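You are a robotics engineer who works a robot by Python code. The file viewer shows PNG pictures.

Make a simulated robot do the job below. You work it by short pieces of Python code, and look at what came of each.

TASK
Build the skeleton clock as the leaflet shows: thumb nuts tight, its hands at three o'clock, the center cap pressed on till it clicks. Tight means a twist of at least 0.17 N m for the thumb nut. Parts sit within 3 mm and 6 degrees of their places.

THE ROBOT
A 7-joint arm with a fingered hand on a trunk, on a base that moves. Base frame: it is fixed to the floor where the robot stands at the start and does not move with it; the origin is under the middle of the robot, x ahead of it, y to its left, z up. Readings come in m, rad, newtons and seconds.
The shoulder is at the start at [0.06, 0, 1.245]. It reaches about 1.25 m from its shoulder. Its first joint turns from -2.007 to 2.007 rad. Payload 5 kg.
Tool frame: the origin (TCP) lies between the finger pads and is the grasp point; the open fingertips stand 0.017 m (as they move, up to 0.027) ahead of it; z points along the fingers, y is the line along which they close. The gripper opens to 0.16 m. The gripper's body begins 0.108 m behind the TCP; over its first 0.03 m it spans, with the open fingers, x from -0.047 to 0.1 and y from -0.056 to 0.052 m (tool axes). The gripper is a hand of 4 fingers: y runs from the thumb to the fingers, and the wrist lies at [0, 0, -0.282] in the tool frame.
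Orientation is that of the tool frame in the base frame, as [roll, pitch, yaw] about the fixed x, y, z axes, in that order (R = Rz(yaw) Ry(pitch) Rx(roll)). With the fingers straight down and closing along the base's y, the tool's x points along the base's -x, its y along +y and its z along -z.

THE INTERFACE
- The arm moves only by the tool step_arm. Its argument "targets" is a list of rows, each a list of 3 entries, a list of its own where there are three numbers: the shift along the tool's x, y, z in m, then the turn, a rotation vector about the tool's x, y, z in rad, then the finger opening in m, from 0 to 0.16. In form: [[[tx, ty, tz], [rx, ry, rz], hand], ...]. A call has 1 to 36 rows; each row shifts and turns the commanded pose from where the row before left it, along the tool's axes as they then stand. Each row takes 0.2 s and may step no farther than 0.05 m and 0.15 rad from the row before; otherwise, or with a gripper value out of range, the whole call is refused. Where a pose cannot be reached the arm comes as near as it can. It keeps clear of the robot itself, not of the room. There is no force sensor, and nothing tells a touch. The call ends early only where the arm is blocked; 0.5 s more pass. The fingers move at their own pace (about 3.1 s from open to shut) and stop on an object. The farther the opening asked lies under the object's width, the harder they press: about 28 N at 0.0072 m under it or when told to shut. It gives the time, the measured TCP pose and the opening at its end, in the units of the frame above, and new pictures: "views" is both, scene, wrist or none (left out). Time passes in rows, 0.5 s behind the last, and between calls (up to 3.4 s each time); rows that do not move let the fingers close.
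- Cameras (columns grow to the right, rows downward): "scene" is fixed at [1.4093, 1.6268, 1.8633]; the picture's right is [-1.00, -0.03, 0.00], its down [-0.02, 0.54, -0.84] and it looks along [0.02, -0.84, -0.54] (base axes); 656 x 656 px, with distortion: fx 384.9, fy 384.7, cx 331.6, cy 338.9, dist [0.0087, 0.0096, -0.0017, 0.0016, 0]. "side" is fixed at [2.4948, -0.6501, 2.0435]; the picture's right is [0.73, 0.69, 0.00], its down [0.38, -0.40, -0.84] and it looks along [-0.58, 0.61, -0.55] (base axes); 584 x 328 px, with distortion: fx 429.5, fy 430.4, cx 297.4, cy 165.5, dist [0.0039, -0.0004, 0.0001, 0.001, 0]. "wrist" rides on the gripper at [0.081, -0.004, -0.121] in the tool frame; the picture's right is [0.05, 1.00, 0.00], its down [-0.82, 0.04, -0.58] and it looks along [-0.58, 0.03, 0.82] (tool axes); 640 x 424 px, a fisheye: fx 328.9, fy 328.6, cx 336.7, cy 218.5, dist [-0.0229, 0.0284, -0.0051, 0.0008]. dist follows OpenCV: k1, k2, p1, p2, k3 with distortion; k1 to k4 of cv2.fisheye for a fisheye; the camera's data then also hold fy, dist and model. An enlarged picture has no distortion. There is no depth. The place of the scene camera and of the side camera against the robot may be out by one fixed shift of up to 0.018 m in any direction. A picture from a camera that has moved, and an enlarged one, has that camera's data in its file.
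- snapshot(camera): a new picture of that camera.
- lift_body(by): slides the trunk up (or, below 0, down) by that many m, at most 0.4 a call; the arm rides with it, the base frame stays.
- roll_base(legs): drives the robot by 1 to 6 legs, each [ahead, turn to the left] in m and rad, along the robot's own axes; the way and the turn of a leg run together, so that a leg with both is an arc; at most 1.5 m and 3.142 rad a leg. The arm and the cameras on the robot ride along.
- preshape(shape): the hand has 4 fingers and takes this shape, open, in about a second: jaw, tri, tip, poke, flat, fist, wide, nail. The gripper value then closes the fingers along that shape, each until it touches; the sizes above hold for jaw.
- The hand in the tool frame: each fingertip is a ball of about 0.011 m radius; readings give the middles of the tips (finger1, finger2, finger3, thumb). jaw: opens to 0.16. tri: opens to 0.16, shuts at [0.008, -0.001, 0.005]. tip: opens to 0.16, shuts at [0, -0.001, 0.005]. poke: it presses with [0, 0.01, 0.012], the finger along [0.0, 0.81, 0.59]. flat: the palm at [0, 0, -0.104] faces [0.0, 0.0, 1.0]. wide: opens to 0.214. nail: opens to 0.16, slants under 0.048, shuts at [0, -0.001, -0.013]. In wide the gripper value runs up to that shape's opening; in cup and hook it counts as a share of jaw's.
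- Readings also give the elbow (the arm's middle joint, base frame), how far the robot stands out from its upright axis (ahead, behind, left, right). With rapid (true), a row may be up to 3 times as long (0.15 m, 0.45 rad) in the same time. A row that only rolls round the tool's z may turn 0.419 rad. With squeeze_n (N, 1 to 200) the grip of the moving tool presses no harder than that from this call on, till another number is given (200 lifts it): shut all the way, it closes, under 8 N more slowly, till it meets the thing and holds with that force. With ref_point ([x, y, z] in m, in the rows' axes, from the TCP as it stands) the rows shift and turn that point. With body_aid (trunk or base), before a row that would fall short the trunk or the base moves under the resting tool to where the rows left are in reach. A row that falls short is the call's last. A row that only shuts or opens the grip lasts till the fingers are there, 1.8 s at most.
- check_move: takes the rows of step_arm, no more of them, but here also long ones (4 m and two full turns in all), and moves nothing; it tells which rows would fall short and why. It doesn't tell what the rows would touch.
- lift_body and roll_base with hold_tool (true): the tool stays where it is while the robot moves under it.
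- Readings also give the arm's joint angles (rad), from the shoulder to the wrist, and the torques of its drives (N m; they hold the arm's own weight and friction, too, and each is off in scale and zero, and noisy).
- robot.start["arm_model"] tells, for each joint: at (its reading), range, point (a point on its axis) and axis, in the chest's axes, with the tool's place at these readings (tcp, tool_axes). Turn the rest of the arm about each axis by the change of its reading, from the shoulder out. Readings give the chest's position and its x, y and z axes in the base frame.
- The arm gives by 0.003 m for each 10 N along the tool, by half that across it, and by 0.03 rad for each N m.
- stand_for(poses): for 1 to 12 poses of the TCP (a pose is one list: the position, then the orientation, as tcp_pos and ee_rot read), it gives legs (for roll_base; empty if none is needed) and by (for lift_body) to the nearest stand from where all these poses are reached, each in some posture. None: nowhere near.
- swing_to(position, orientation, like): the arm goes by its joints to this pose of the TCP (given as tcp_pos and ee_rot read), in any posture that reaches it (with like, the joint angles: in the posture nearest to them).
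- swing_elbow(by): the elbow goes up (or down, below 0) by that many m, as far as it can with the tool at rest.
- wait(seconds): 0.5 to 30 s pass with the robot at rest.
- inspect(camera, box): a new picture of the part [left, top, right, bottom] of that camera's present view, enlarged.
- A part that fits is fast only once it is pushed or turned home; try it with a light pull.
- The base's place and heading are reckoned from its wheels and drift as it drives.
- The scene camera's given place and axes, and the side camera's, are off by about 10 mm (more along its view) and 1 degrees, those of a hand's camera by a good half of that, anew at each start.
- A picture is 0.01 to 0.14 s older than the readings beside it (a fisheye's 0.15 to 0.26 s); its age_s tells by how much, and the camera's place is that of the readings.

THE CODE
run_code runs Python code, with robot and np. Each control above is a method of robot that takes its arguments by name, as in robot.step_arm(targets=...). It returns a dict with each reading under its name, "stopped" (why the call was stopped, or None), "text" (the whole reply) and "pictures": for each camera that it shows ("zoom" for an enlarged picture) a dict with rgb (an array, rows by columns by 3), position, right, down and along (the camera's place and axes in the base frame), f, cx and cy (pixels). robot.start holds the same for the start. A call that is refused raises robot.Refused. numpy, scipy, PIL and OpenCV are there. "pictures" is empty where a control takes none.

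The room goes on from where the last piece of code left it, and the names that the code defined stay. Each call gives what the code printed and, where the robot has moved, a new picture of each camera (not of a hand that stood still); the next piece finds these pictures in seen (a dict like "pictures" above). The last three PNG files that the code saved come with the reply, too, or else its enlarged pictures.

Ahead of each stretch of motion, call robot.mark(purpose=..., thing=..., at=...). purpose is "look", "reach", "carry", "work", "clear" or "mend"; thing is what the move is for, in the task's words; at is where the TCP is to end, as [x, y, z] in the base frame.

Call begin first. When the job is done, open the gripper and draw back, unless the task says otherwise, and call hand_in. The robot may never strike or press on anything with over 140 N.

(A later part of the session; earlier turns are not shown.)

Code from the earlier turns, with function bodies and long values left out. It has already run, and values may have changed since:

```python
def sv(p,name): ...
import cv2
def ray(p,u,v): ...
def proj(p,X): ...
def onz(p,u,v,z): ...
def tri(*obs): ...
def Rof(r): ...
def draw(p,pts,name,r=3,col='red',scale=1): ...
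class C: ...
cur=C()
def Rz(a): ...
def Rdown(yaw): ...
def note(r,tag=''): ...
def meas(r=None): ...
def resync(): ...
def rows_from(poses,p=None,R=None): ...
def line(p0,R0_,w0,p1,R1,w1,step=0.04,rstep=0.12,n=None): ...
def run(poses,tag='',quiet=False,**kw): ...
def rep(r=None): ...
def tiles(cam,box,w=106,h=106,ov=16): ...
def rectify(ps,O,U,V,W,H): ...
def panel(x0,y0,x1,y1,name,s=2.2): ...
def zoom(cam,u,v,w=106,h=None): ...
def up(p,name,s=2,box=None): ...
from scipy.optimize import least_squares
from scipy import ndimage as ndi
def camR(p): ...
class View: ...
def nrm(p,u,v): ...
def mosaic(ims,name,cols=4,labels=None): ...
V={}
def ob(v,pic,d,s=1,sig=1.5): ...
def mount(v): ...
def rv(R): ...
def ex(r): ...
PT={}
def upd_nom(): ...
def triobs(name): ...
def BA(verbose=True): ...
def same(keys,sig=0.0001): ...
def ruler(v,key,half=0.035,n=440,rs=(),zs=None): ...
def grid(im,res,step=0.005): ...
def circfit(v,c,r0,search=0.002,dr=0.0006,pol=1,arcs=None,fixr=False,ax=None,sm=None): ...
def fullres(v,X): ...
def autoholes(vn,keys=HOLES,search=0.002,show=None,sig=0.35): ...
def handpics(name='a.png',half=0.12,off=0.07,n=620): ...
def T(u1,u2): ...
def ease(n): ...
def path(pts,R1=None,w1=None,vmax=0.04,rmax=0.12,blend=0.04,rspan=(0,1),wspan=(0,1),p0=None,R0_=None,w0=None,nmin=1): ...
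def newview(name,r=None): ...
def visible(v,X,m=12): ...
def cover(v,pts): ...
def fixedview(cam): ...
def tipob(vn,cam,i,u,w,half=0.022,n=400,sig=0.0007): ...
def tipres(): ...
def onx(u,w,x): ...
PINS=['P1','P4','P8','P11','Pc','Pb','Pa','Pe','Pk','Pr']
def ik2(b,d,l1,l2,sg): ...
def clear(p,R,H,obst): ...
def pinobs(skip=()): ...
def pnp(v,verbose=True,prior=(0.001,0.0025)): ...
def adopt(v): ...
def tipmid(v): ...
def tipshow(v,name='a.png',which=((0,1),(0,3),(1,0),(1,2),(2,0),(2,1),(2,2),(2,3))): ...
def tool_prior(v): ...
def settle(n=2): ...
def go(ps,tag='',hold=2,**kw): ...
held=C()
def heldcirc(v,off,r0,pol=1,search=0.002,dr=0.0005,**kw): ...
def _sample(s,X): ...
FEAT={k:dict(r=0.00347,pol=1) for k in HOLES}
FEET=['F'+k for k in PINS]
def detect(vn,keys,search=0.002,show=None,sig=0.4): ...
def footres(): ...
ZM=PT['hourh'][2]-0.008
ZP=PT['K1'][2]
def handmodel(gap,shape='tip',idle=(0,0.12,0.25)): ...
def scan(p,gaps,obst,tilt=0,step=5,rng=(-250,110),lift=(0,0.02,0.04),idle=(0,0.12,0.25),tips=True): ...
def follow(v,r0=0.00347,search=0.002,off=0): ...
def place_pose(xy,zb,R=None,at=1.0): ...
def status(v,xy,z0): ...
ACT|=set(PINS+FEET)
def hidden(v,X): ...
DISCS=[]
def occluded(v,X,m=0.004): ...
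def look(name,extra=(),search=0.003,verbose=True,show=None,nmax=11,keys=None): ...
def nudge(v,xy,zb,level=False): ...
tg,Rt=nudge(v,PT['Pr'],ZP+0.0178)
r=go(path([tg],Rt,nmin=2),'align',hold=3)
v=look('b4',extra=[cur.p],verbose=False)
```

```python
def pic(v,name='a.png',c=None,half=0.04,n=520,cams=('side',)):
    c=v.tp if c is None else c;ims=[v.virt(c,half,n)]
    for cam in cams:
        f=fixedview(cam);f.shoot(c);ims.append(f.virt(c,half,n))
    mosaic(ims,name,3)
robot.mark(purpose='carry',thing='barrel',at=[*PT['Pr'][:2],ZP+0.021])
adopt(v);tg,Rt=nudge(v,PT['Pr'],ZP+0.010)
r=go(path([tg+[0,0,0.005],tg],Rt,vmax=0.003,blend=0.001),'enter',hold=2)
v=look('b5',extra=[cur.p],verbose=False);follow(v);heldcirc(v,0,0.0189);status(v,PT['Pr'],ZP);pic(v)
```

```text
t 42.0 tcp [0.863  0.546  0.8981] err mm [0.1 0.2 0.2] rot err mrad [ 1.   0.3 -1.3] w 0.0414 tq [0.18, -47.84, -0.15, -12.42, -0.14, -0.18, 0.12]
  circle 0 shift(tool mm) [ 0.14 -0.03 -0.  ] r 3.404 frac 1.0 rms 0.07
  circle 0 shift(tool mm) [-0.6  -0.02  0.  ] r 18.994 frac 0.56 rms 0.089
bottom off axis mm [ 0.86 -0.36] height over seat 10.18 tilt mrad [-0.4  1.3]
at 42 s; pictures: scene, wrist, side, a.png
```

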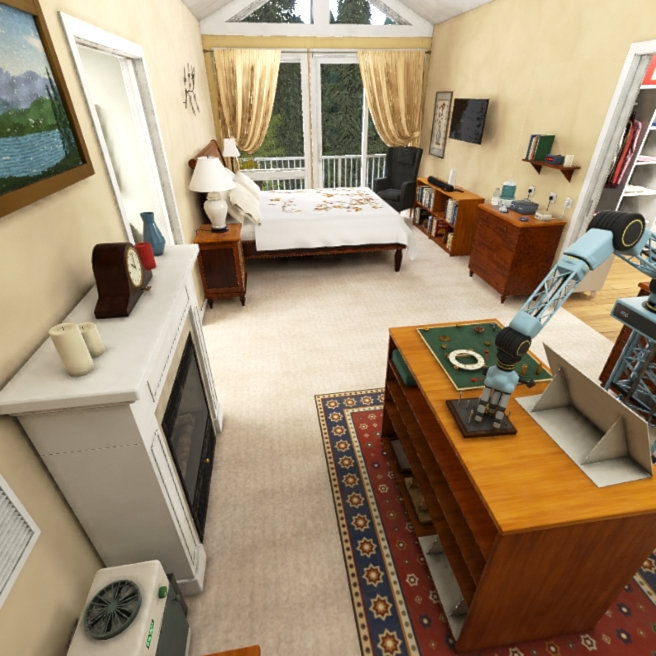

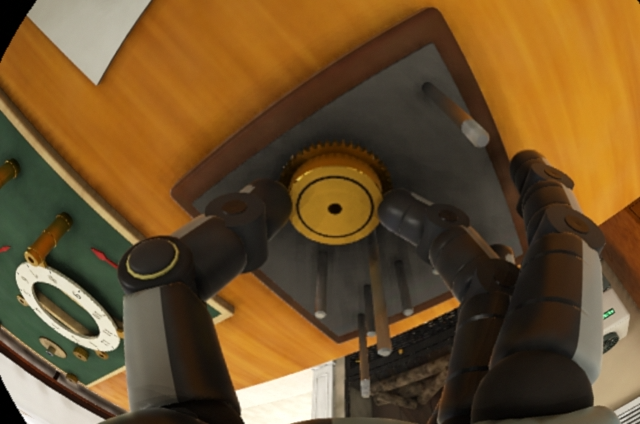

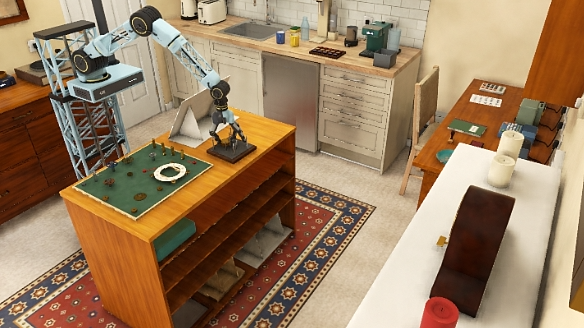

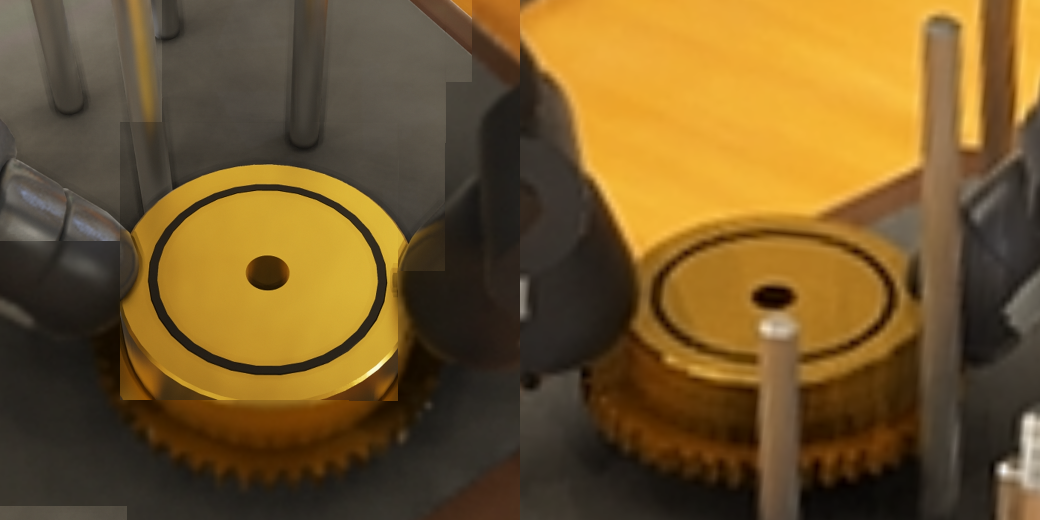

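```python
def frame(a):
    e1=np.cross([0,1.,0],a);e1/=np.linalg.norm(e1);return e1,np.cross(a,e1)
def fitpart(v,c,a,circs,ws=(0.002,0.001,0.0005,0.0003),prior=(0.003,0.15),show=None,occ=True,fixa=False):
    """circs: (depth under the top, radius, polarity, arc) ; arc: None all round, or least cosine to the camera's side"""
    c0,a0=np.array(c,float),np.array(a,float);E1,E2=frame(a0);x=np.zeros(5)
    def pose(x):
        a=a0+x[3]*E1+x[4]*E2;return c0+x[:3],a/np.linalg.norm(a)
    px=np.linalg.norm(c0-v.p)/max(p['f'] for p in v.pics)
    for w in ws:
        c,a=pose(x);e1,e2=frame(a);obs=[]
        for off,r_,pol,arc in circs:
            th=np.linspace(0,2*np.pi,72,endpoint=False);U=np.cos(th)[:,None]*e1+np.sin(th)[:,None]*e2;cc=c-a*off
            d=v.p-cc;d-=a*(d@a);d/=np.linalg.norm(d)
            if arc is not None: U=U[(U@d>arc) if np.isscalar(arc) else ((U@d>arc[0])&(U@d<arc[1]))]
            if occ and v.cam=='wrist':
                f=np.array(v.read['fingertips']);Xs=cc+r_*U;D=Xs-v.p;L=np.linalg.norm(D,axis=1);D/=L[:,None];ok=np.ones(len(U),bool)
                for i,rt in ((1,0.0112),(3,0.013)):
                    t_=v.tp+v.tR@f[i];s=np.clip((t_-v.p)@D.T,0,L);ok&=np.linalg.norm(t_-v.p-s[:,None]*D,axis=1)>rt
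                U=U[ok]
            if len(U)==0: continue
            st_=px*0.5;t=np.arange(-w-4*st_,w+4*st_,st_);Tn=np.cross(a,U)
            I=np.mean([v.sample(cc+(r_+t)[None,:,None]*U[:,None,:]+Tn[:,None,:]*k*px) for k in (-1.5,0,1.5)],0)
            G=ndi.gaussian_filter1d(I,2.0,axis=1,order=1);G=np.linalg.norm(G,axis=-1)/1.7 if pol==0 else pol*G.mean(-1)
            G=G[:,4:-4];tt=t[4:-4];k=(G*np.exp(-0.5*(tt/(1.2*w))**2)).argmax(1);g=G[np.arange(len(U)),k];ok=(g>0.8)&(g>0.3*np.median(g))&(k>0)&(k<len(tt)-1)
            X=cc+(r_+tt[k])[:,None]*U;D=X[ok]-v.p;obs.append((off,r_,D/np.linalg.norm(D,axis=1)[:,None],len(U)))
        def res(x):
            c,a=pose(x);out=[x[:3]/prior[0]*0.3,x[3:]/(1e-5 if fixa else prior[1])*0.3]
            for off,r_,D,n in obs:
                cc=c-a*off;s=((cc-v.p)@a)/(D@a);out.append((np.linalg.norm(v.p+s[:,None]*D-cc,axis=1)-r_)/max(px,w/6))
            return np.concatenate(out)
        s=least_squares(res,x,x_scale=[1e-3]*3+[0.02]*2,loss='cauchy',f_scale=1.0);x=s.x
    c,a=pose(x);e=s.fun[5:]*max(px,ws[-1]/6);i=0;info=[]
    for off,r_,D,n in obs:
        q=e[i:i+len(D)];i+=len(D);info.append('%d/%d %+.3f'%((np.abs(q)<1.5*px).sum(),n,np.median(q)*1e3 if len(q) else 0))
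    if show is not None:
        hf=max(max(q[1] for q in circs)*1.3,max(q[0] for q in circs)*0.5+0.008);q=v.virt(c-a*max(q[0] for q in circs)/2,hf,520);im=q['rgb'].copy();e1,e2=frame(a)
        for off,r_,pol,arc in circs:
            th=np.linspace(0,2*np.pi,48,endpoint=False)
            for u in proj(q,c-a*off+r_*(np.cos(th)[:,None]*e1+np.sin(th)[:,None]*e2)): cv2.circle(im,(int(u[0]*16),int(u[1]*16)),14,(255,0,255),-1,cv2.LINE_AA,4)
        show.append(im)
    return c,a,info
def track(v,ws=(0.002,0.001,0.0005,0.0003),show=None,prior=(0.001,0.15)):
    c,a,info=fitpart(v,v.tp+v.tR@held.c,v.tR@held.a,held.circs,ws=ws,show=show,prior=prior)
    ct,at=v.tR.T@(c-v.tp),v.tR.T@a
    print('  held: moved',np.round((ct-held.c)*1e3,2),'turned mrad',np.round((at-held.a)[:2]*1e3,1),info);held.c,held.a=ct,at
held.circs=[(0,0.00348,1,None),(0,0.0189,1,None)]
keep=(held.c.copy(),held.a.copy());sh=[]
for k in ('w8','b4','b5'):
    track(V[k],show=sh);status(V[k],PT['Pr'],ZP)
mosaic(sh,'a.png')
```

```text
held: moved [-0.07  0.1  -0.06] turned mrad [ 0.3 -0.5] ['72/72 +0.010', '72/72 +0.006']
bottom off axis mm [ -35.52 -541.31] height over seat -14.75 tilt mrad [-0.5 -0.3]
  held: moved [-0.2  -0.06  0.26] turned mrad [-6.6 -6.3] ['72/72 +0.009', '72/72 +0.004']
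bottom off axis mm [0.51 0.71] height over seat 16.41 tilt mrad [ 1.  -7.1]
  held: moved [ 0.22 -0.04 -0.12] turned mrad [-48.2  -1.4] ['72/72 -0.019', '72/72 -0.005']
bottom off axis mm [0.23 0.16] height over seat 10.12 tilt mrad [ 42.6 -33.2]
at 42 s; pictures: a.png
```

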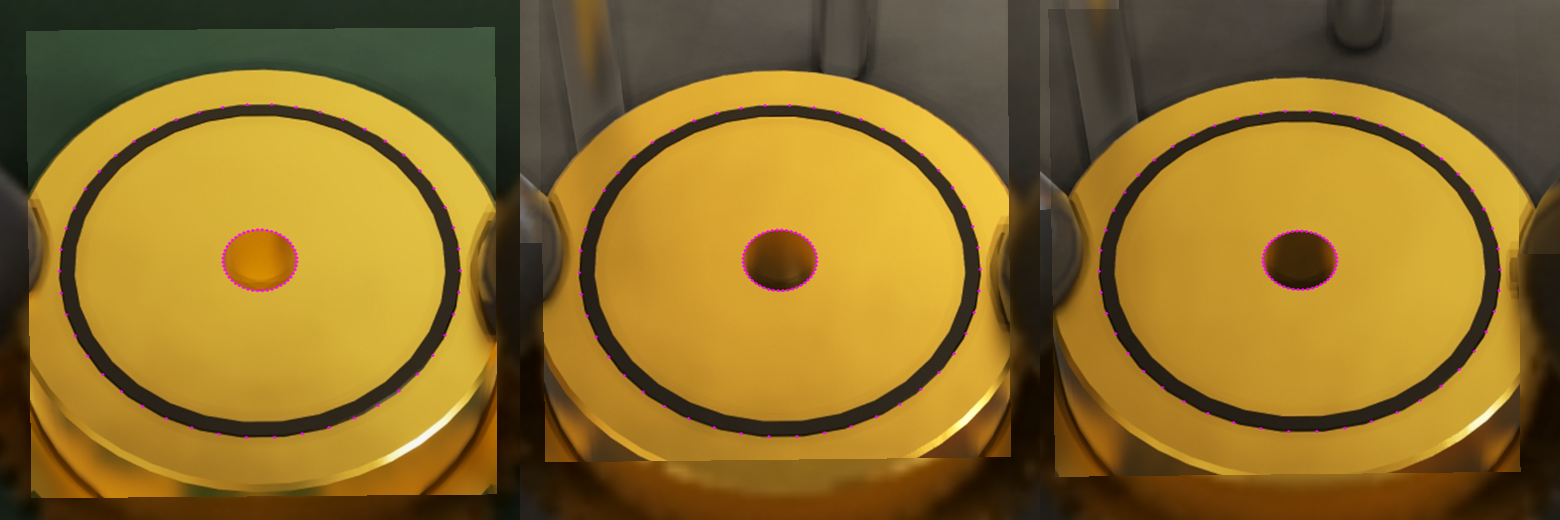

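```python
def seat_pose(v,xy,zb):
    adopt(v);return np.r_[xy[:2],zb+held.h]-cur.R@held.c,cur.R
tg,Rt=seat_pose(V['b5'],PT['Pr'],ZP+0.0006)
r=go(path([tg+[0,0,0.007],tg],Rt,vmax=0.003,blend=0.001),'seat',hold=2)
v=look('b6',extra=[cur.p],verbose=False);track(v);status(v,PT['Pr'],ZP);pic(v)
```

```text
t 43.3 tcp [0.8628 0.5464 0.889 ] err mm [-0.2  0.6  0.4] rot err mrad [ 0.2 -0.3 -1.3] w 0.0413 tq [-0.14, -46.75, 0.12, -11.82, -0.05, 0.1, 0.1]
  held: moved [-0.09 -0.06  0.06] turned mrad [50.1  0.5] ['72/72 +0.009', '72/72 +0.009']
bottom off axis mm [0.28 0.42] height over seat 1.42 tilt mrad [-1.6 -6.9]
at 43 s; pictures: scene, wrist, side, a.png
```

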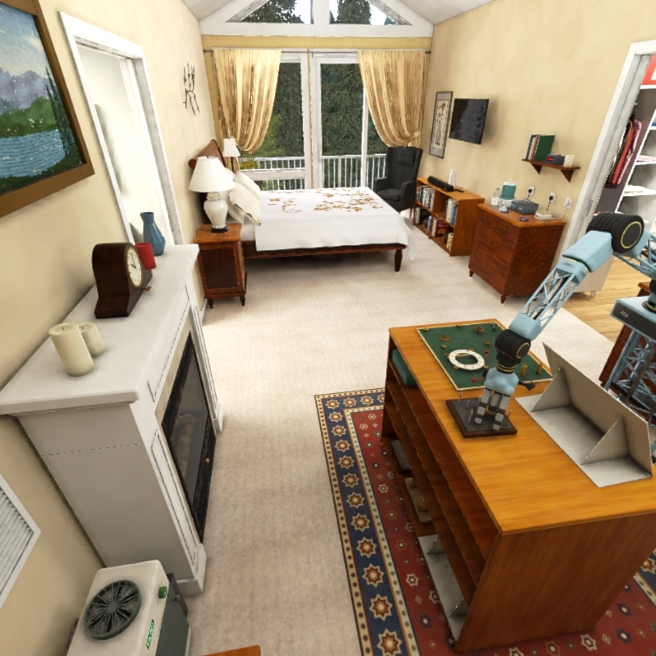

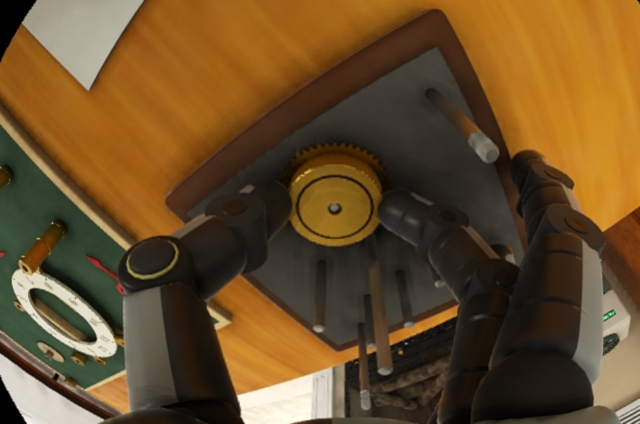

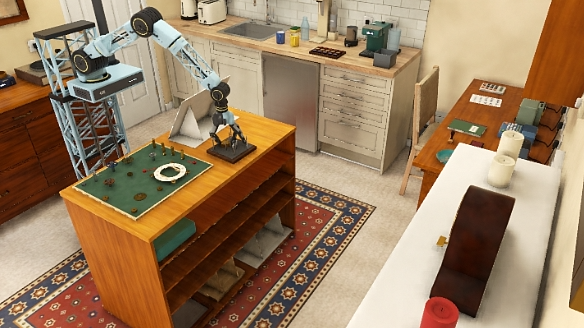

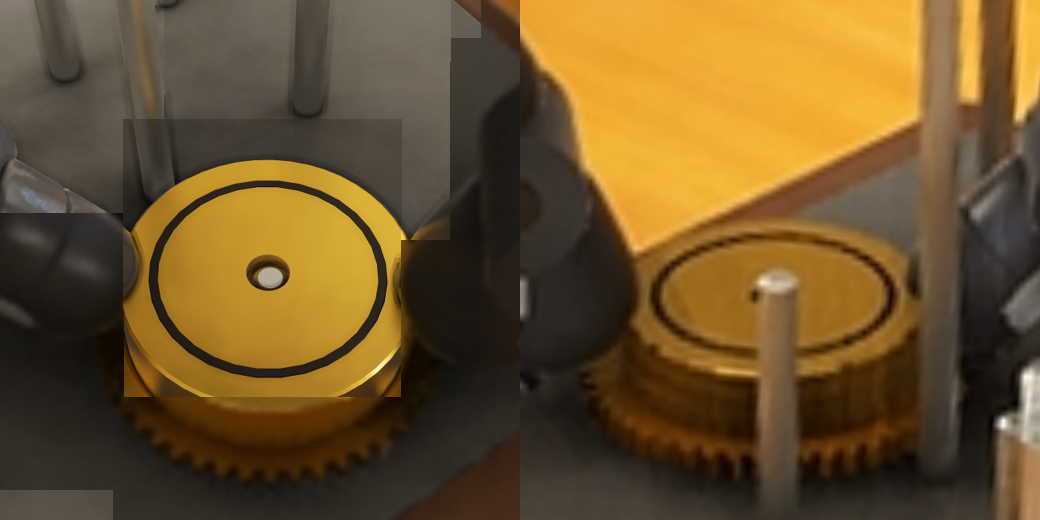

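```python
tg,Rt=seat_pose(V['b6'],PT['Pr'],ZP+0.0003)
r=go([(tg,Rt,0.0)],'seat',hold=1)
robot.mark(purpose='clear',thing='barrel',at=list(tg+[0,0,0.1]))
r=go([(tg,Rt,0.056)],'open',hold=1);print(r['fingertips'])
held.on=False
v=look('b7',extra=[cur.p],verbose=False)
c,a,info=fitpart(v,np.r_[PT['Pr'][:2],ZP+0.016],np.array([0,0,1.]),held.circs);print((c-PT['FPr'])*1e3,a,info);pic(v)
def calib(v,top,off0,r0,pol=1,arc=None,w=0.002):
    """depth and radius of a circle on the vertical axis through top"""
    off,r_=off0,r0
    for w_ in (w,0.0008):
        c,a,info=fitpart(v,top-[0,0,off],np.array([0,0,1.]),[(0,r_,pol,arc)],ws=(w_,w_/2,0.0004),prior=(0.01,0.1),fixa=True)
        d=c-v.p;t=((top-v.p)[:2]@d[:2])/(d[:2]@d[:2]);X=v.p+t*d;off=top[2]-X[2];r_*=t
    return off,r_,np.linalg.norm((X-top)[:2])*1e3,info
for vn in ('w0','w1','w2'): print(vn,calib(V[vn],PT['center'],0.016,0.021,-1))
print(PT['center'],PT['center'][2]-ZM)
OB=pinobs(['Pc','Pr'])+[('barrel',PT['Pr'],0.024,ZP,ZP+0.016)]
o=scan([*PT['Pc'][:2],ZP+0.020+0.0185],(0.008,0.026),OB,step=3);print(sorted(o,key=lambda t:-t[1])[:14])
```

```text
t 43.8 tcp [0.8628 0.5464 0.8887] err mm [-0.2  0.5  0.4] rot err mrad [-0.  -1.  -1.3] w 0.0413 tq [-0.2, -44.01, -0.34, -10.75, -0.08, 0.19, 0.12]
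t 45.7 tcp [0.8618 0.5451 0.8857] err mm [-1.2 -0.8 -2.6] rot err mrad [ 2.7 -0.3 -1.3] w 0.0563 tq [-0.19, -46.37, 0.4, -11.35, 0.03, 0.12, 0.06]
[[0.0297, 0.1251, -0.016], [-0.0003, 0.0387, 0.0069], [-0.0303, 0.1238, -0.0144], [-0.0007, -0.0404, 0.0045]]
[ 0.3535  0.395  16.9121] [ 0.0006 -0.0001  1.    ] ['72/72 +0.006', '72/72 +0.006']
w0 (np.float64(0.01495969020783472), np.float64(0.019708950982204414), np.float64(0.155429443624609), ['24/72 +0.007'])
w1 (np.float64(0.014521270186696245), np.float64(0.020170310942669852), np.float64(0.13708373056721268), ['17/72 +0.069'])
w2 (np.float64(0.01599538801366096), np.float64(0.019538888624815644), np.float64(0.4825475940150972), ['19/72 +0.021'])
[0.6219 0.1088 0.8868] 0.034807176250101324
[(50.0, 5.4, 'barrel'), (53.0, 5.2, 'barrel'), (47.0, 4.6, 'Pb'), (44.0, 3.1, 'Pb'), (56.0, 1.9, 'P8'), (-124.0, 1.5, 'Pa'), (41.0, 1.4, 'Pb'), (-121.0, 0.5, 'Pa'), (-109.0, 0.2, 'Pa'), (-118.0, -0.1, 'Pa'), (-112.0, -0.3, 'Pa'), (38.0, -0.3, 'Pb'), (-127.0, -0.4, 'P1'), (-115.0, -0.4, 'Pa')]
at 46 s; pictures: scene, wrist, side, a.png
```

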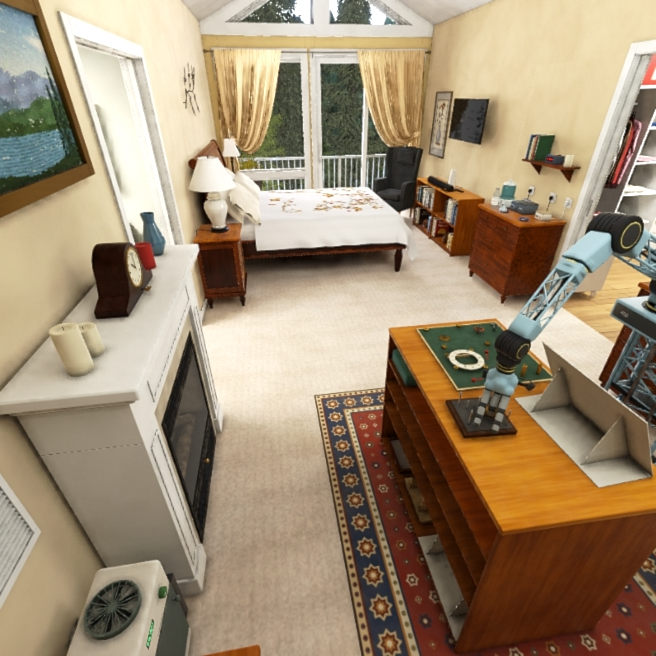

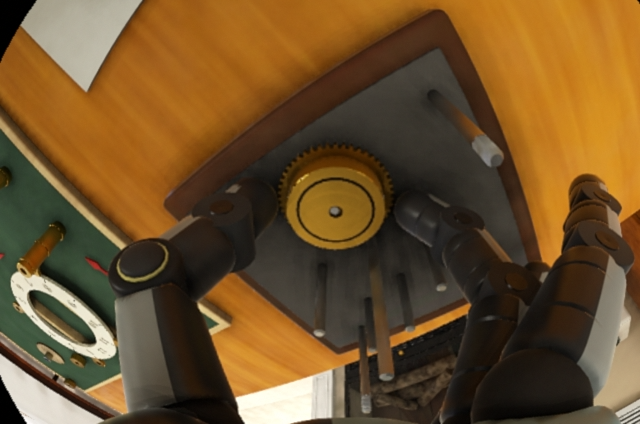

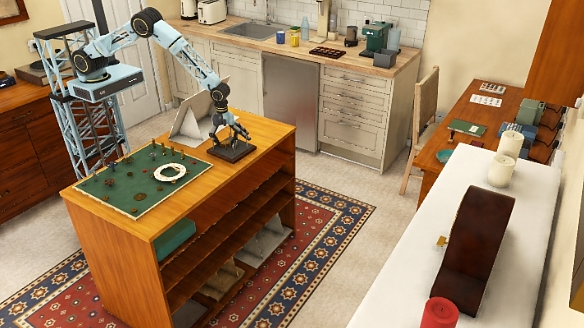

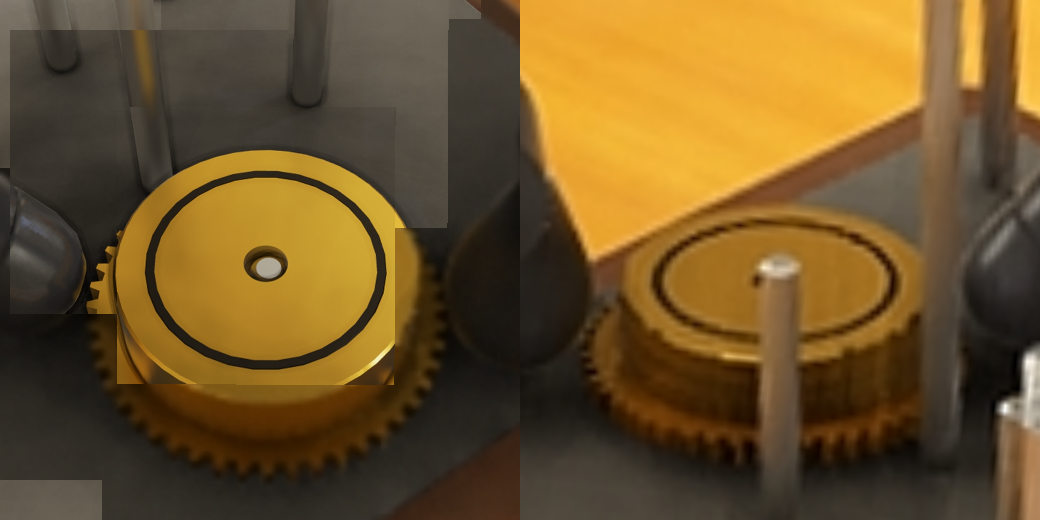

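```python
# things on the mat: (top radius, wheel radius, depth of the wheel's upper face)
SHAPE=dict(center=(0.007,0.027,0.015),copper=(0.007,0.023,0.011),escape=(0.007,0.0175,0.008),anchor=(0.007,0.032,0.001),blue=(0.0085,0.026,0.011),pinion=(0.0097,0.0097,0),hourw=(0.007,0.027,0.010),cap=(0.0075,0.0075,0),minh=(0.008,0.008,0),hourh=(0.008,0.008,0))
for k in ('p1','p2','p3','p4'): SHAPE[k]=(0.0083,0.0083,0)
for k in ('nA','nB','nC','nD'): SHAPE[k]=(0.0125,0.0125,0)
ONMAT=set(SHAPE)|{'dial'}
BUILT=[('barrel',PT['Pr'].copy(),0.024,ZP,ZP+0.017),('barrel',PT['Pr'].copy(),0.029,ZP,ZP+0.005)]
def obstacles(skip=()):
    o=[('mat',np.array([0.8,0.1]),0.6,0.5,ZM),('plate',PT['Pc'],0.09,0.5,ZP)]
    for k in ONMAT:
        if k in skip: continue
        if k=='dial': o.append((k,np.mean([PT[q] for q in('L1','L4','L8','L11')],0),0.092,ZM,PT['L1'][2]+0.001));continue
        r1,r2,d=SHAPE[k];o+=[(k,PT[k],r1,ZM,PT[k][2]),(k,PT[k],r2,ZM,PT[k][2]-d)]
    return [q for q in o+pinobs()+BUILT if q[0] not in skip]
Lf=np.array([[0.5887,0.8312,1.0962],[0.6872,0.4231,1.1078],[0.546,0.3873,0.8458],[0.4475,0.7954,0.8342]])
def leaflet_pts():
    a_,b_=np.meshgrid(np.linspace(0,1,30),np.linspace(0,1,22));a_=a_.reshape(-1,1);b_=b_.reshape(-1,1)
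    P=Lf[1]+a_*(Lf[0]-Lf[1])+b_*(Lf[2]-Lf[1])+[0,0,0.008]
    G=[P[i]*[1,1,0]+[0,0,z] for i in range(len(P)) if abs(a_[i,0]-0.2)<0.03 and b_[i,0]>0.2 for z in np.arange(0.85,P[i,2],0.02)]
    return np.concatenate([P,np.array(G)+[0.03,0.006,0]])
from scipy.spatial import cKDTree
LK=cKDTree(leaflet_pts())
def checkpath(ps,skip=(),part=None):
    best=(9,'',0);bl=9;ob_=obstacles(skip);p0,R0_=cur.p,cur.R
    for i,(p,R,w) in enumerate(ps):
        H=handmodel(min(max(w,0.008),0.15))[0];H=np.concatenate([H,[[0,0,z,0.05,1] for z in(-0.17,-0.22,-0.28)]])
        for s in (0.33,0.66,1):
            q=p0+(p-p0)*s;Q=R0_@ex(rv(R0_.T@R)*s);d,n=clear(q,Q,H,ob_)
            if d<best[0]: best=(d,n,i)
            bl=min(bl,(LK.query(H[:,:3]@Q.T+q)[0]-H[:,3]).min())
        p0,R0_=p,R
    print('rows',len(ps),'least clearance mm',round(best[0]*1e3,1),best[1],'row',best[2],'leaflet',round(bl*1e3))
def yaw(R=None):
    R=cur.R if R is None else R;return np.degrees(np.arctan2(-R[1,0],-R[0,0]))
adopt(V['b7']);ACT-={'Pr','FPr'};DISCS.append((np.r_[PT['Pr'][:2],ZP+0.017],0.024));DISCS.append((np.r_[PT['Pr'][:2],ZP+0.005],0.029))
up_=path([cur.p+[0,0,0.06]],vmax=0.02,nmin=3)
g=np.r_[PT['center'][:2],PT['center'][2]-0.015+0.0195]
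ps=path([cur.p+[0,0,0.105],[0.84,0.32,0.995],g+[0,0,0.085],g+[0,0,0.012]],Rdown(np.radians(50)),0.028,rspan=(0.3,0.85),wspan=(0.2,0.6),vmax=0.04,blend=0.05)
checkpath(ps,skip=['plate']);print(robot.check_move(targets=rows_from(ps))['text']);print(np.array([p[0] for p in ps[:6]]))
```

```text
rows 25 least clearance mm 2.7 barrel row 0 leaflet 57
every row is in reach
fingertips at the last pose, as now bent (base frame): [[0.506, 0.167, 0.917], [0.591, 0.134, 0.895], [0.546, 0.212, 0.916], [0.653, 0.083, 0.898]]
[[0.863  0.546  0.8919]
 [0.863  0.546  0.9071]
 [0.863  0.546  0.9326]
 [0.8627 0.543  0.9628]
 [0.8608 0.5246 0.986 ]
 [0.8578 0.4952 0.9925]]
at 46 s; pictures: scene, wrist, side
```

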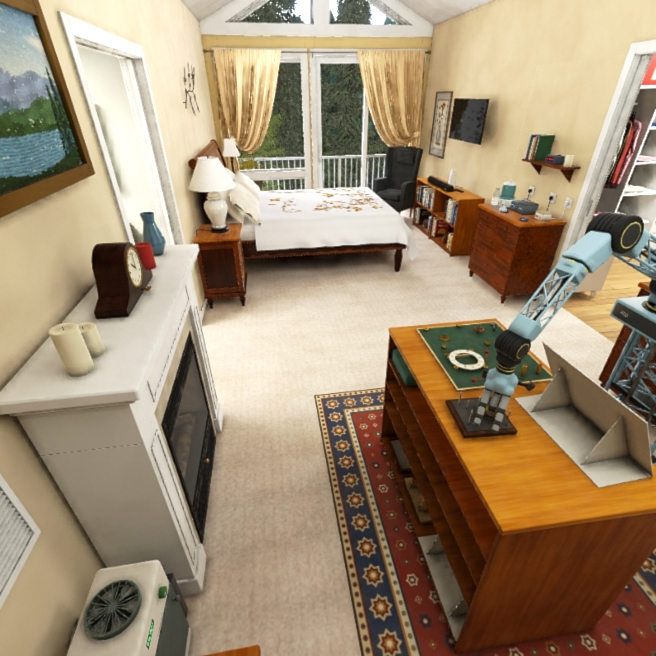

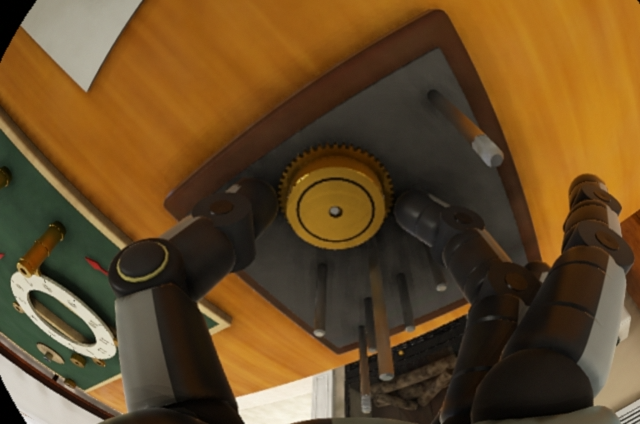

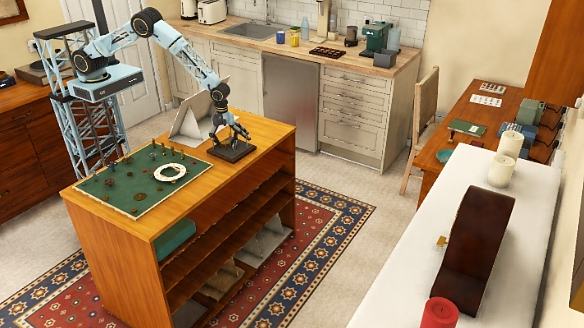

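```python
def fly(pts,R1=None,w1=None,vmax=0.042,rmax=0.13,blend=0.05,rspan=(0,1),wspan=(0,1),v0=0.006,v1=0.004,acc=0.008,dec=0.007,p0=None,R0_=None,w0=None):
    """like path, but the speed grows from v0 and falls to v1 (m a row) at a set rate"""
    fine=path(pts,R1,w1,vmax=0.001,rmax=0.004,blend=blend,rspan=rspan,wspan=wspan,p0=p0,R0_=R0_,w0=w0)
    fine=[(cur.p if p0 is None else p0,cur.R if R0_ is None else R0_,cur.w if w0 is None else w0)]+fine
    P=np.array([f[0] for f in fine]);ds=np.linalg.norm(np.diff(P,axis=0),axis=1);L=np.r_[0,np.cumsum(ds)]
    dr=np.array([np.linalg.norm(rv(fine[i][1].T@fine[i+1][1])) for i in range(len(ds))]);m=(L[1:]+L[:-1])/2
    vel=np.minimum(vmax,np.minimum(np.sqrt(v0**2+2*acc*m),np.sqrt(v1**2+2*dec*(L[-1]-m))))
    T_=np.r_[0,np.cumsum(np.maximum(ds/vel,dr/rmax))];n=max(1,int(np.ceil(T_[-1])))
    idx=[min(len(fine)-1,int(np.searchsorted(T_,T_[-1]*i/n-1e-9))) for i in range(1,n+1)];idx[-1]=len(fine)-1
    return [fine[i] for i in idx]
ps=fly([cur.p+[0,0,0.125],[0.84,0.32,1.005],g+[0,0,0.09],g+[0,0,0.012]],Rdown(np.radians(50)),0.028,rspan=(0.3,0.85),wspan=(0.2,0.6))
checkpath(ps,skip=['plate'])
robot.mark(purpose='reach',thing='center wheel',at=list(g))
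r=go(ps,'to center',hold=3);print(r['fingertips'],r['joint angles'])
v=look('c0',extra=[PT['center']]);pic(v,c=PT['center']-[0,0,0.005],cams=('side','scene'))
print(calib(v,PT['center'],0.015,0.020,-1),calib(v,PT['center'],0.0,0.0064,-1,w=0.0005))
```

```text
rows 23 least clearance mm 2.9 barrel row 0 leaflet 58
t 51.1 tcp [0.62   0.1081 0.9027] err mm [-1.9 -0.7 -0.6] rot err mrad [ 4.5  2.2 -0.1] w 0.0265 tq [-0.58, -31.77, 1.5, -4.73, 0.03, 0.24, 0.12]
[[0.0297, 0.1251, -0.016], [-0.0004, 0.0247, 0.0056], [-0.0296, 0.1251, -0.015], [0.0003, -0.028, 0.0059]] [0.745, 0.67, 0.314, 2.272, -0.702, 0.302, -2.058]
c0 pnp {'blue': 0.2, 'center': 0.7, 'nD': 0.9, 'copper': 0.2, 'p3': 0.5, 'p2': 0.1, 'L8': 0.4, 'hourw': 0.2, 'nC': 0.2, 'hourh': 0.3} 
  true-read [ 0.5  0.   0.6  0.1 -0.   1.1] sd [0.05 0.05 0.07 0.27 0.33 0.23] 
  true [0.6201 0.1086 0.9026] true-cmd [-1.82 -0.17 -0.74  4.94  1.71  1.73]
(np.float64(0.014003604641537826), np.float64(0.021149504775990435), np.float64(0.2508222773971925), ['12/61 +0.001']) (np.float64(0.0005120167195601377), np.float64(0.0068788859001211455), np.float64(0.11081333872150013), ['54/72 +0.002'])
at 51 s; pictures: scene, wrist, side, a.png
```

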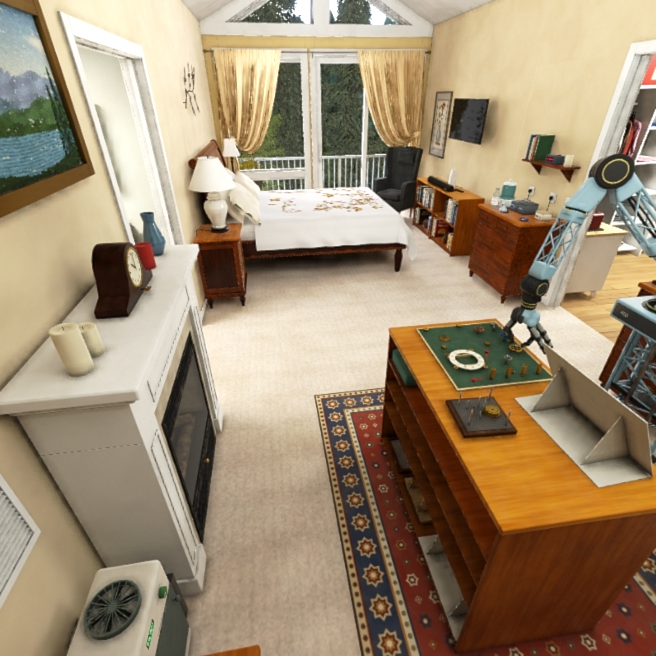

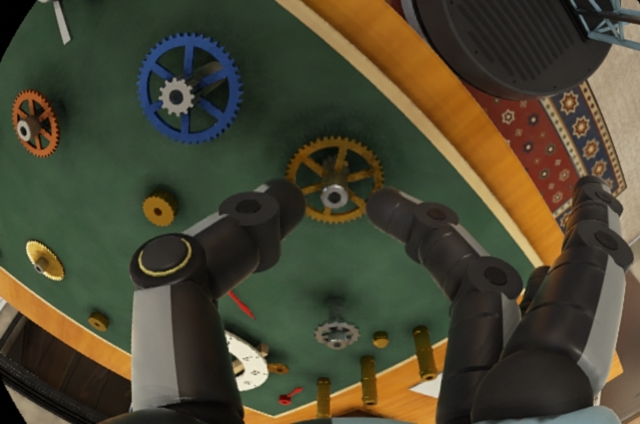

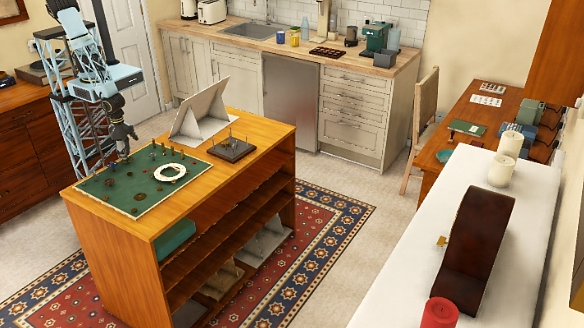

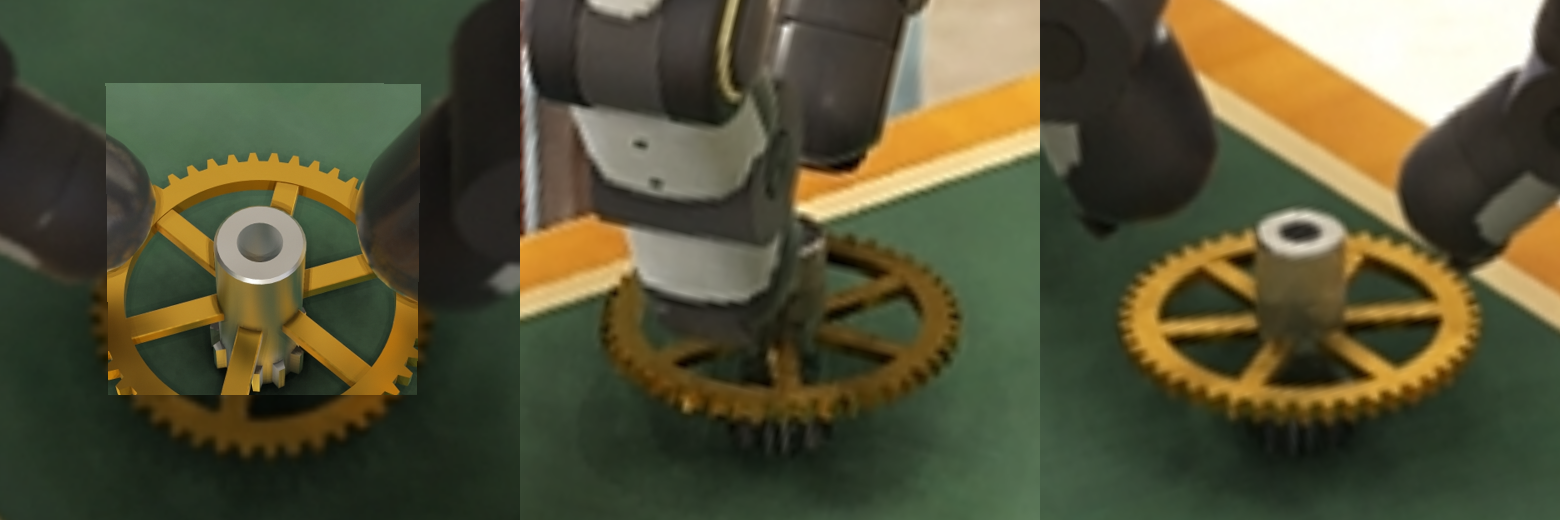

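```python
def _sample(s,X):
    sh=X.shape[:-1];X=X.reshape(-1,3);N=len(X);out=np.zeros((N,3),np.float32);todo=np.ones(N,bool)
    xy=s.norm(X);xs=xy[::max(1,N//200)];sc_=[]
    for p in s.pics:
        if 'dist' in p: sc_.append(-1e6);continue
        u=xs*p['f']+[p['cx'],p['cy']];h,w=p['rgb'].shape[:2];fr=((u[:,0]>=0)&(u[:,0]<=w-1)&(u[:,1]>=0)&(u[:,1]<=h-1)).mean()
        sc_.append(p['f']*fr**6)
    for i in np.argsort(sc_)[::-1]:
        p=s.pics[i];ii=np.nonzero(todo)[0]
        if len(ii)==0: break
        uv=s.pix(p,X[ii]) if 'dist' in p else xy[ii]*p['f']+[p['cx'],p['cy']]
        h,w=p['rgb'].shape[:2];k=(uv[:,0]>=0)&(uv[:,0]<=w-1)&(uv[:,1]>=0)&(uv[:,1]<=h-1)
        if k.any():
            out[ii[k]]=np.stack([ndi.map_coordinates(p['rgb'][...,c_],[uv[k,1],uv[k,0]],order=1,output=np.float32) for c_ in range(3)],1);todo[ii[k]]=False
    return out.reshape(sh+(3,))
View.sample=_sample
v=V['c0'];v.shoot(PT['center']-[0,0,0.014],140)
mosaic([grid(v.top(PT['center']-[0,0,d_],0.03,0.0001),0.0001) for d_ in (0.015,)]+[v.virt(PT['center']-[0,0,0.014],0.03,600)],'a.png')
for r0 in (0.0212,0.022): print(calib(v,PT['center'],0.015,r0,0,w=0.001),calib(v,PT['center'],0.015,r0,1,w=0.001))
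```

```text
(np.float64(0.014809880090559724), np.float64(0.021941622820823268), np.float64(0.00465663454862537), ['49/58 -0.006']) (np.float64(0.01479206769786845), np.float64(0.021943562781221858), np.float64(0.004353113137342025), ['51/58 -0.003'])
(np.float64(0.014805671964989053), np.float64(0.021940022489786465), np.float64(0.0055039217276442965), ['49/58 -0.002']) (np.float64(0.014795906331432795), np.float64(0.021944894494595638), np.float64(0.004263314179991156), ['51/58 -0.006'])
at 51 s; pictures: a.png
```

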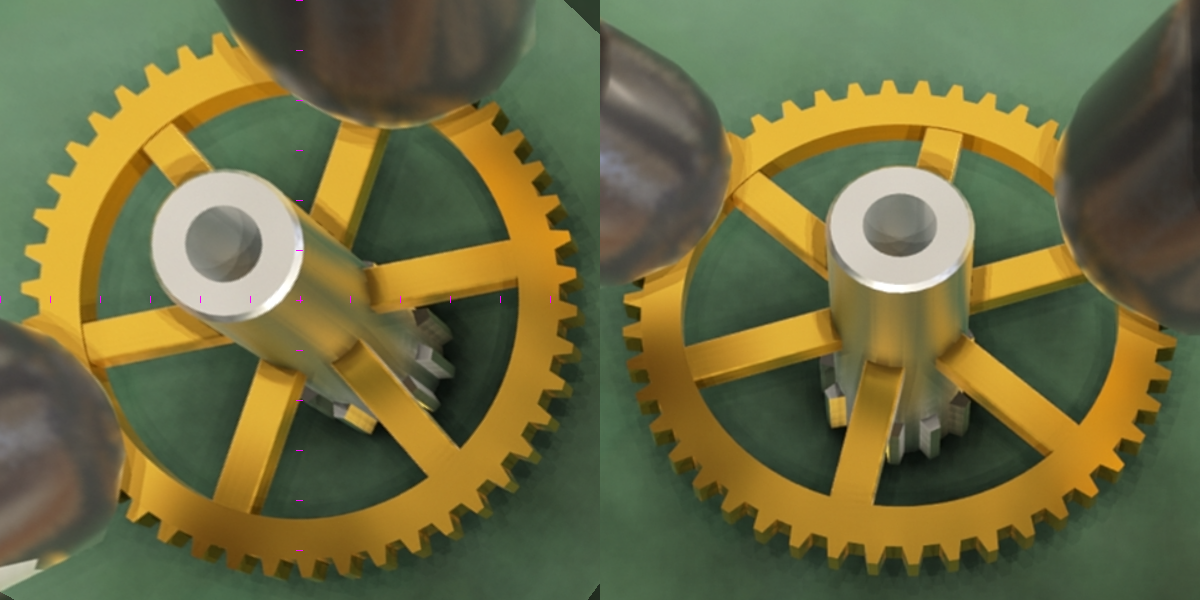

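```python
PINCH=np.array([0,-0.0007,0])
def over(v,c):
    d=v.tR.T@(np.r_[c[:2],v.tp[2]]-v.tp)-PINCH;print('part off the pinch (tool x,y) mm',np.round(d[:2]*1e3,2),'tcp over top',round((v.tp[2]-c[2])*1e3,2),'tilt',np.round(v.tR[:2,2]*1e3,1));return d
def descend(v,c,z,R=None,w=None):
    adopt(v);R=cur.R if R is None else R;tg=np.r_[c[:2],z]-R@PINCH;dz=cur.p[2]-tg[2]
    pts=[tg+[0,0,dz*0.5],tg] if dz>0.004 else [tg]
    return go(path(pts,R,w,vmax=0.005,blend=0.003,rspan=(0,0.6),nmin=2),'down',hold=3)
def grip(key,name,circs,discs,sq=10,wide=140,mid=0.012,h=None):
    r=go([(cur.p,cur.R,0.0)],'close',hold=2,squeeze_n=sq);print(r['fingertips'])
    ACT.discard(key);ONMAT.discard(key);held.on=False
    v=look(name,extra=[PT[key]],verbose=False);held.key=key;held.wide=wide;held.mid=mid
    if wide: v.shoot(PT[key]-[0,0,mid],wide)
    held.c=v.tR.T@(PT[key]-v.tp);held.a=v.tR.T@np.array([0,0,1.]);held.h=h or PT[key][2]-ZM;held.circs=circs;held.discs=discs;held.on=True
    sh=[];track(v,show=sh);status(v,PT[key],ZM);print('  top in tool',np.round(held.c*1e3,2));return v,sh
def lookheld(name,xy,z0,verbose=False,**kw):
    v=look(name,extra=[cur.p+cur.R@held.c],verbose=verbose)
    if held.wide: v.shoot(v.tp+v.tR@(held.c-held.a*held.mid),held.wide)
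    sh=[];track(v,show=sh,**kw);b=status(v,xy,z0);print('  landmarks',len(v.obs),'top off axis',np.round((v.tp+v.tR@held.c-np.r_[xy[:2],0])[:2]*1e3,2))
    c=v.tp+v.tR@(held.c-held.a*held.h*0.6);ims=sh
    for cam in ('side','scene'):
        f=fixedview(cam);f.shoot(c);ims.append(f.virt(c,0.05,520))
    mosaic(ims,'a.png',3);return v
r=descend(V['c0'],PT['center'],PT['center'][2]-0.0148+0.019,Rdown(np.radians(50)),0.024)
v=look('c1',extra=[PT['center']],verbose=False);d=over(v,PT['center'])
if abs(d[0])<0.0008 and abs(d[1])<0.0013:
    v,sh=grip('center','c2',[(0,0.00348,1,None),(0.0148,0.02194,1,None)],[(0,0.007),(0.015,0.028)]);mosaic(sh,'a.png')
```

```text
t 52.4 tcp [0.621  0.1103 0.891 ] err mm [-0.4  1.   0. ] rot err mrad [-2.7  1.5  0.9] w 0.0234 tq [-0.48, -32.32, 1.33, -4.31, 0.08, 0.31, 0.1]
part off the pinch (tool x,y) mm [ 0.77 -0.76] tcp over top 4.68 tilt [ 0.2 -3.6]
t 54.3 tcp [0.621  0.1103 0.8909] err mm [-0.4  1.  -0.1] rot err mrad [-2.7  1.5  0.9] w 0.009 tq [-0.19, -32.32, 1.39, -4.71, 0.03, 0.29, 0.07]
[[0.0301, 0.1033, 0.0015], [0.0002, 0.0148, 0.0065], [-0.03, 0.1033, 0.0014], [0.0002, -0.0178, 0.004]]
  held: moved [ 0.42  1.36 -1.02] turned mrad [-5.  38.2] ['60/72 -0.022', '32/40 +0.008']
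bottom off axis mm [-0.41 -0.43] height over seat 1.04 tilt mrad [-26.1  28.4]
  top in tool [ 1.16 -0.17  3.75]
at 54 s; pictures: scene, wrist, side, a.png
```

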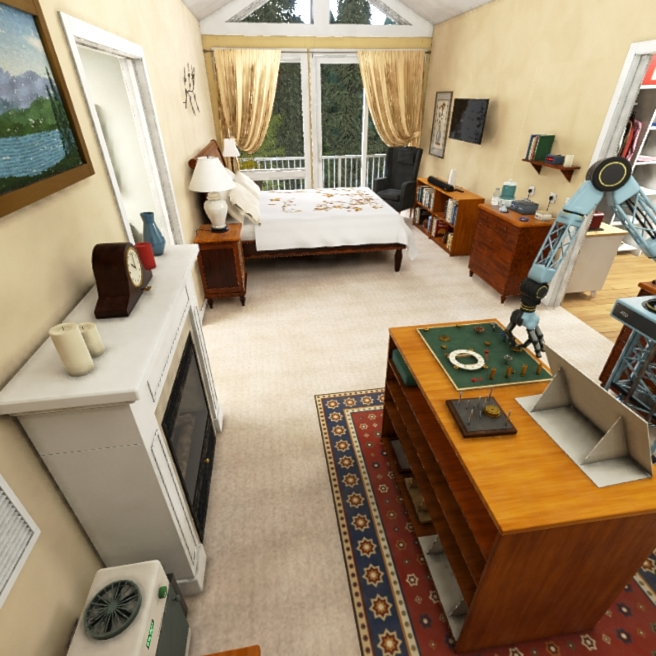

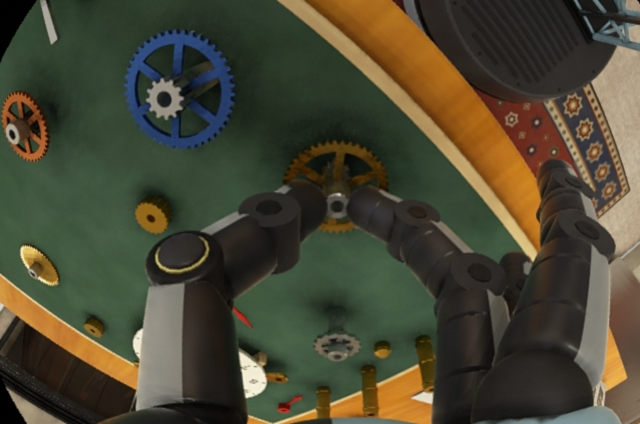

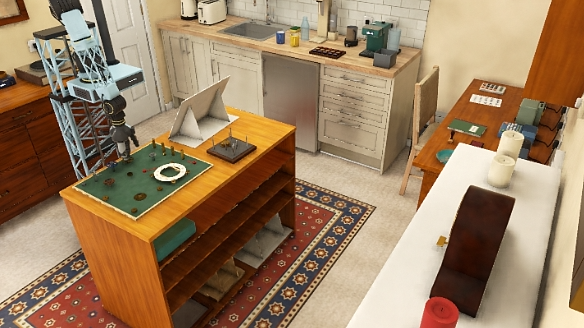

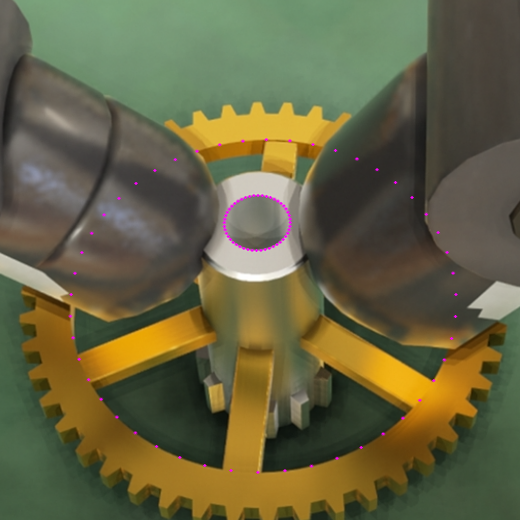

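```python
adopt(V['c2']);tg,Rt=place_pose(PT['Pc'],PT['Pc'][2]+0.001+0.007,Rdown(np.radians(50)))
ps=fly([cur.p+[0,0,0.11],[0.85,0.30,1.02],tg+[0,0,0.03],tg],Rt,rspan=(0.2,0.8),v0=0.004)
checkpath(ps)
robot.mark(purpose='carry',thing='center wheel',at=[*PT['Pc'][:2],ZP+0.04])
r=go(ps,'carry',hold=3);print(r['fingertips'],r['joint angles'])
v=lookheld('c3',PT['Pc'],PT['Pc'][2]+0.001,verbose=True)
```

```text
rows 21 least clearance mm 24.8 mat row 0 leaflet 78
t 59.3 tcp [0.9018 0.5502 1.0016] err mm [0.9 0.  1.1] rot err mrad [ 4.5 -3.1 -2. ] w 0.009 tq [0.04, -46.97, 7.93, -12.01, 0.24, 0.25, 0.06]
[[0.0297, 0.0961, 0.0049], [0.0002, 0.0148, 0.0065], [-0.0299, 0.094, 0.005], [0.0002, -0.0178, 0.004]] [0.113, 0.967, 0.524, 1.321, -0.468, 0.993, -1.759]
  drop FPb 12.3
c3 pnp {'Pb': 0.1, 'P1': 0.5, 'P8': 0.2, 'Pa': 0.7, 'P11': 0.5, 'FPa': 0.5, 'FPe': 0.7, 'FP1': 0.4, 'FP8': 0.3} 
  true-read [ 0.5 -0.8  0.3  0.5 -0.5  1.4] sd [0.13 0.13 0.12 1.13 1.09 0.71] 
  true [0.9018 0.549  1.0022] true-cmd [ 0.88 -1.18  1.63  4.5  -3.9  -0.23]
  held: moved [ 0.04 -0.03 -0.22] turned mrad [-5.5 12. ] ['60/72 +0.004', '13/40 +0.004']
bottom off axis mm [ 1.23 -1.47] height over seat 8.84 tilt mrad [-9.6  7.4]
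  landmarks 9 top off axis [ 0.89 -1.22]
at 59 s; pictures: scene, wrist, side, a.png
```

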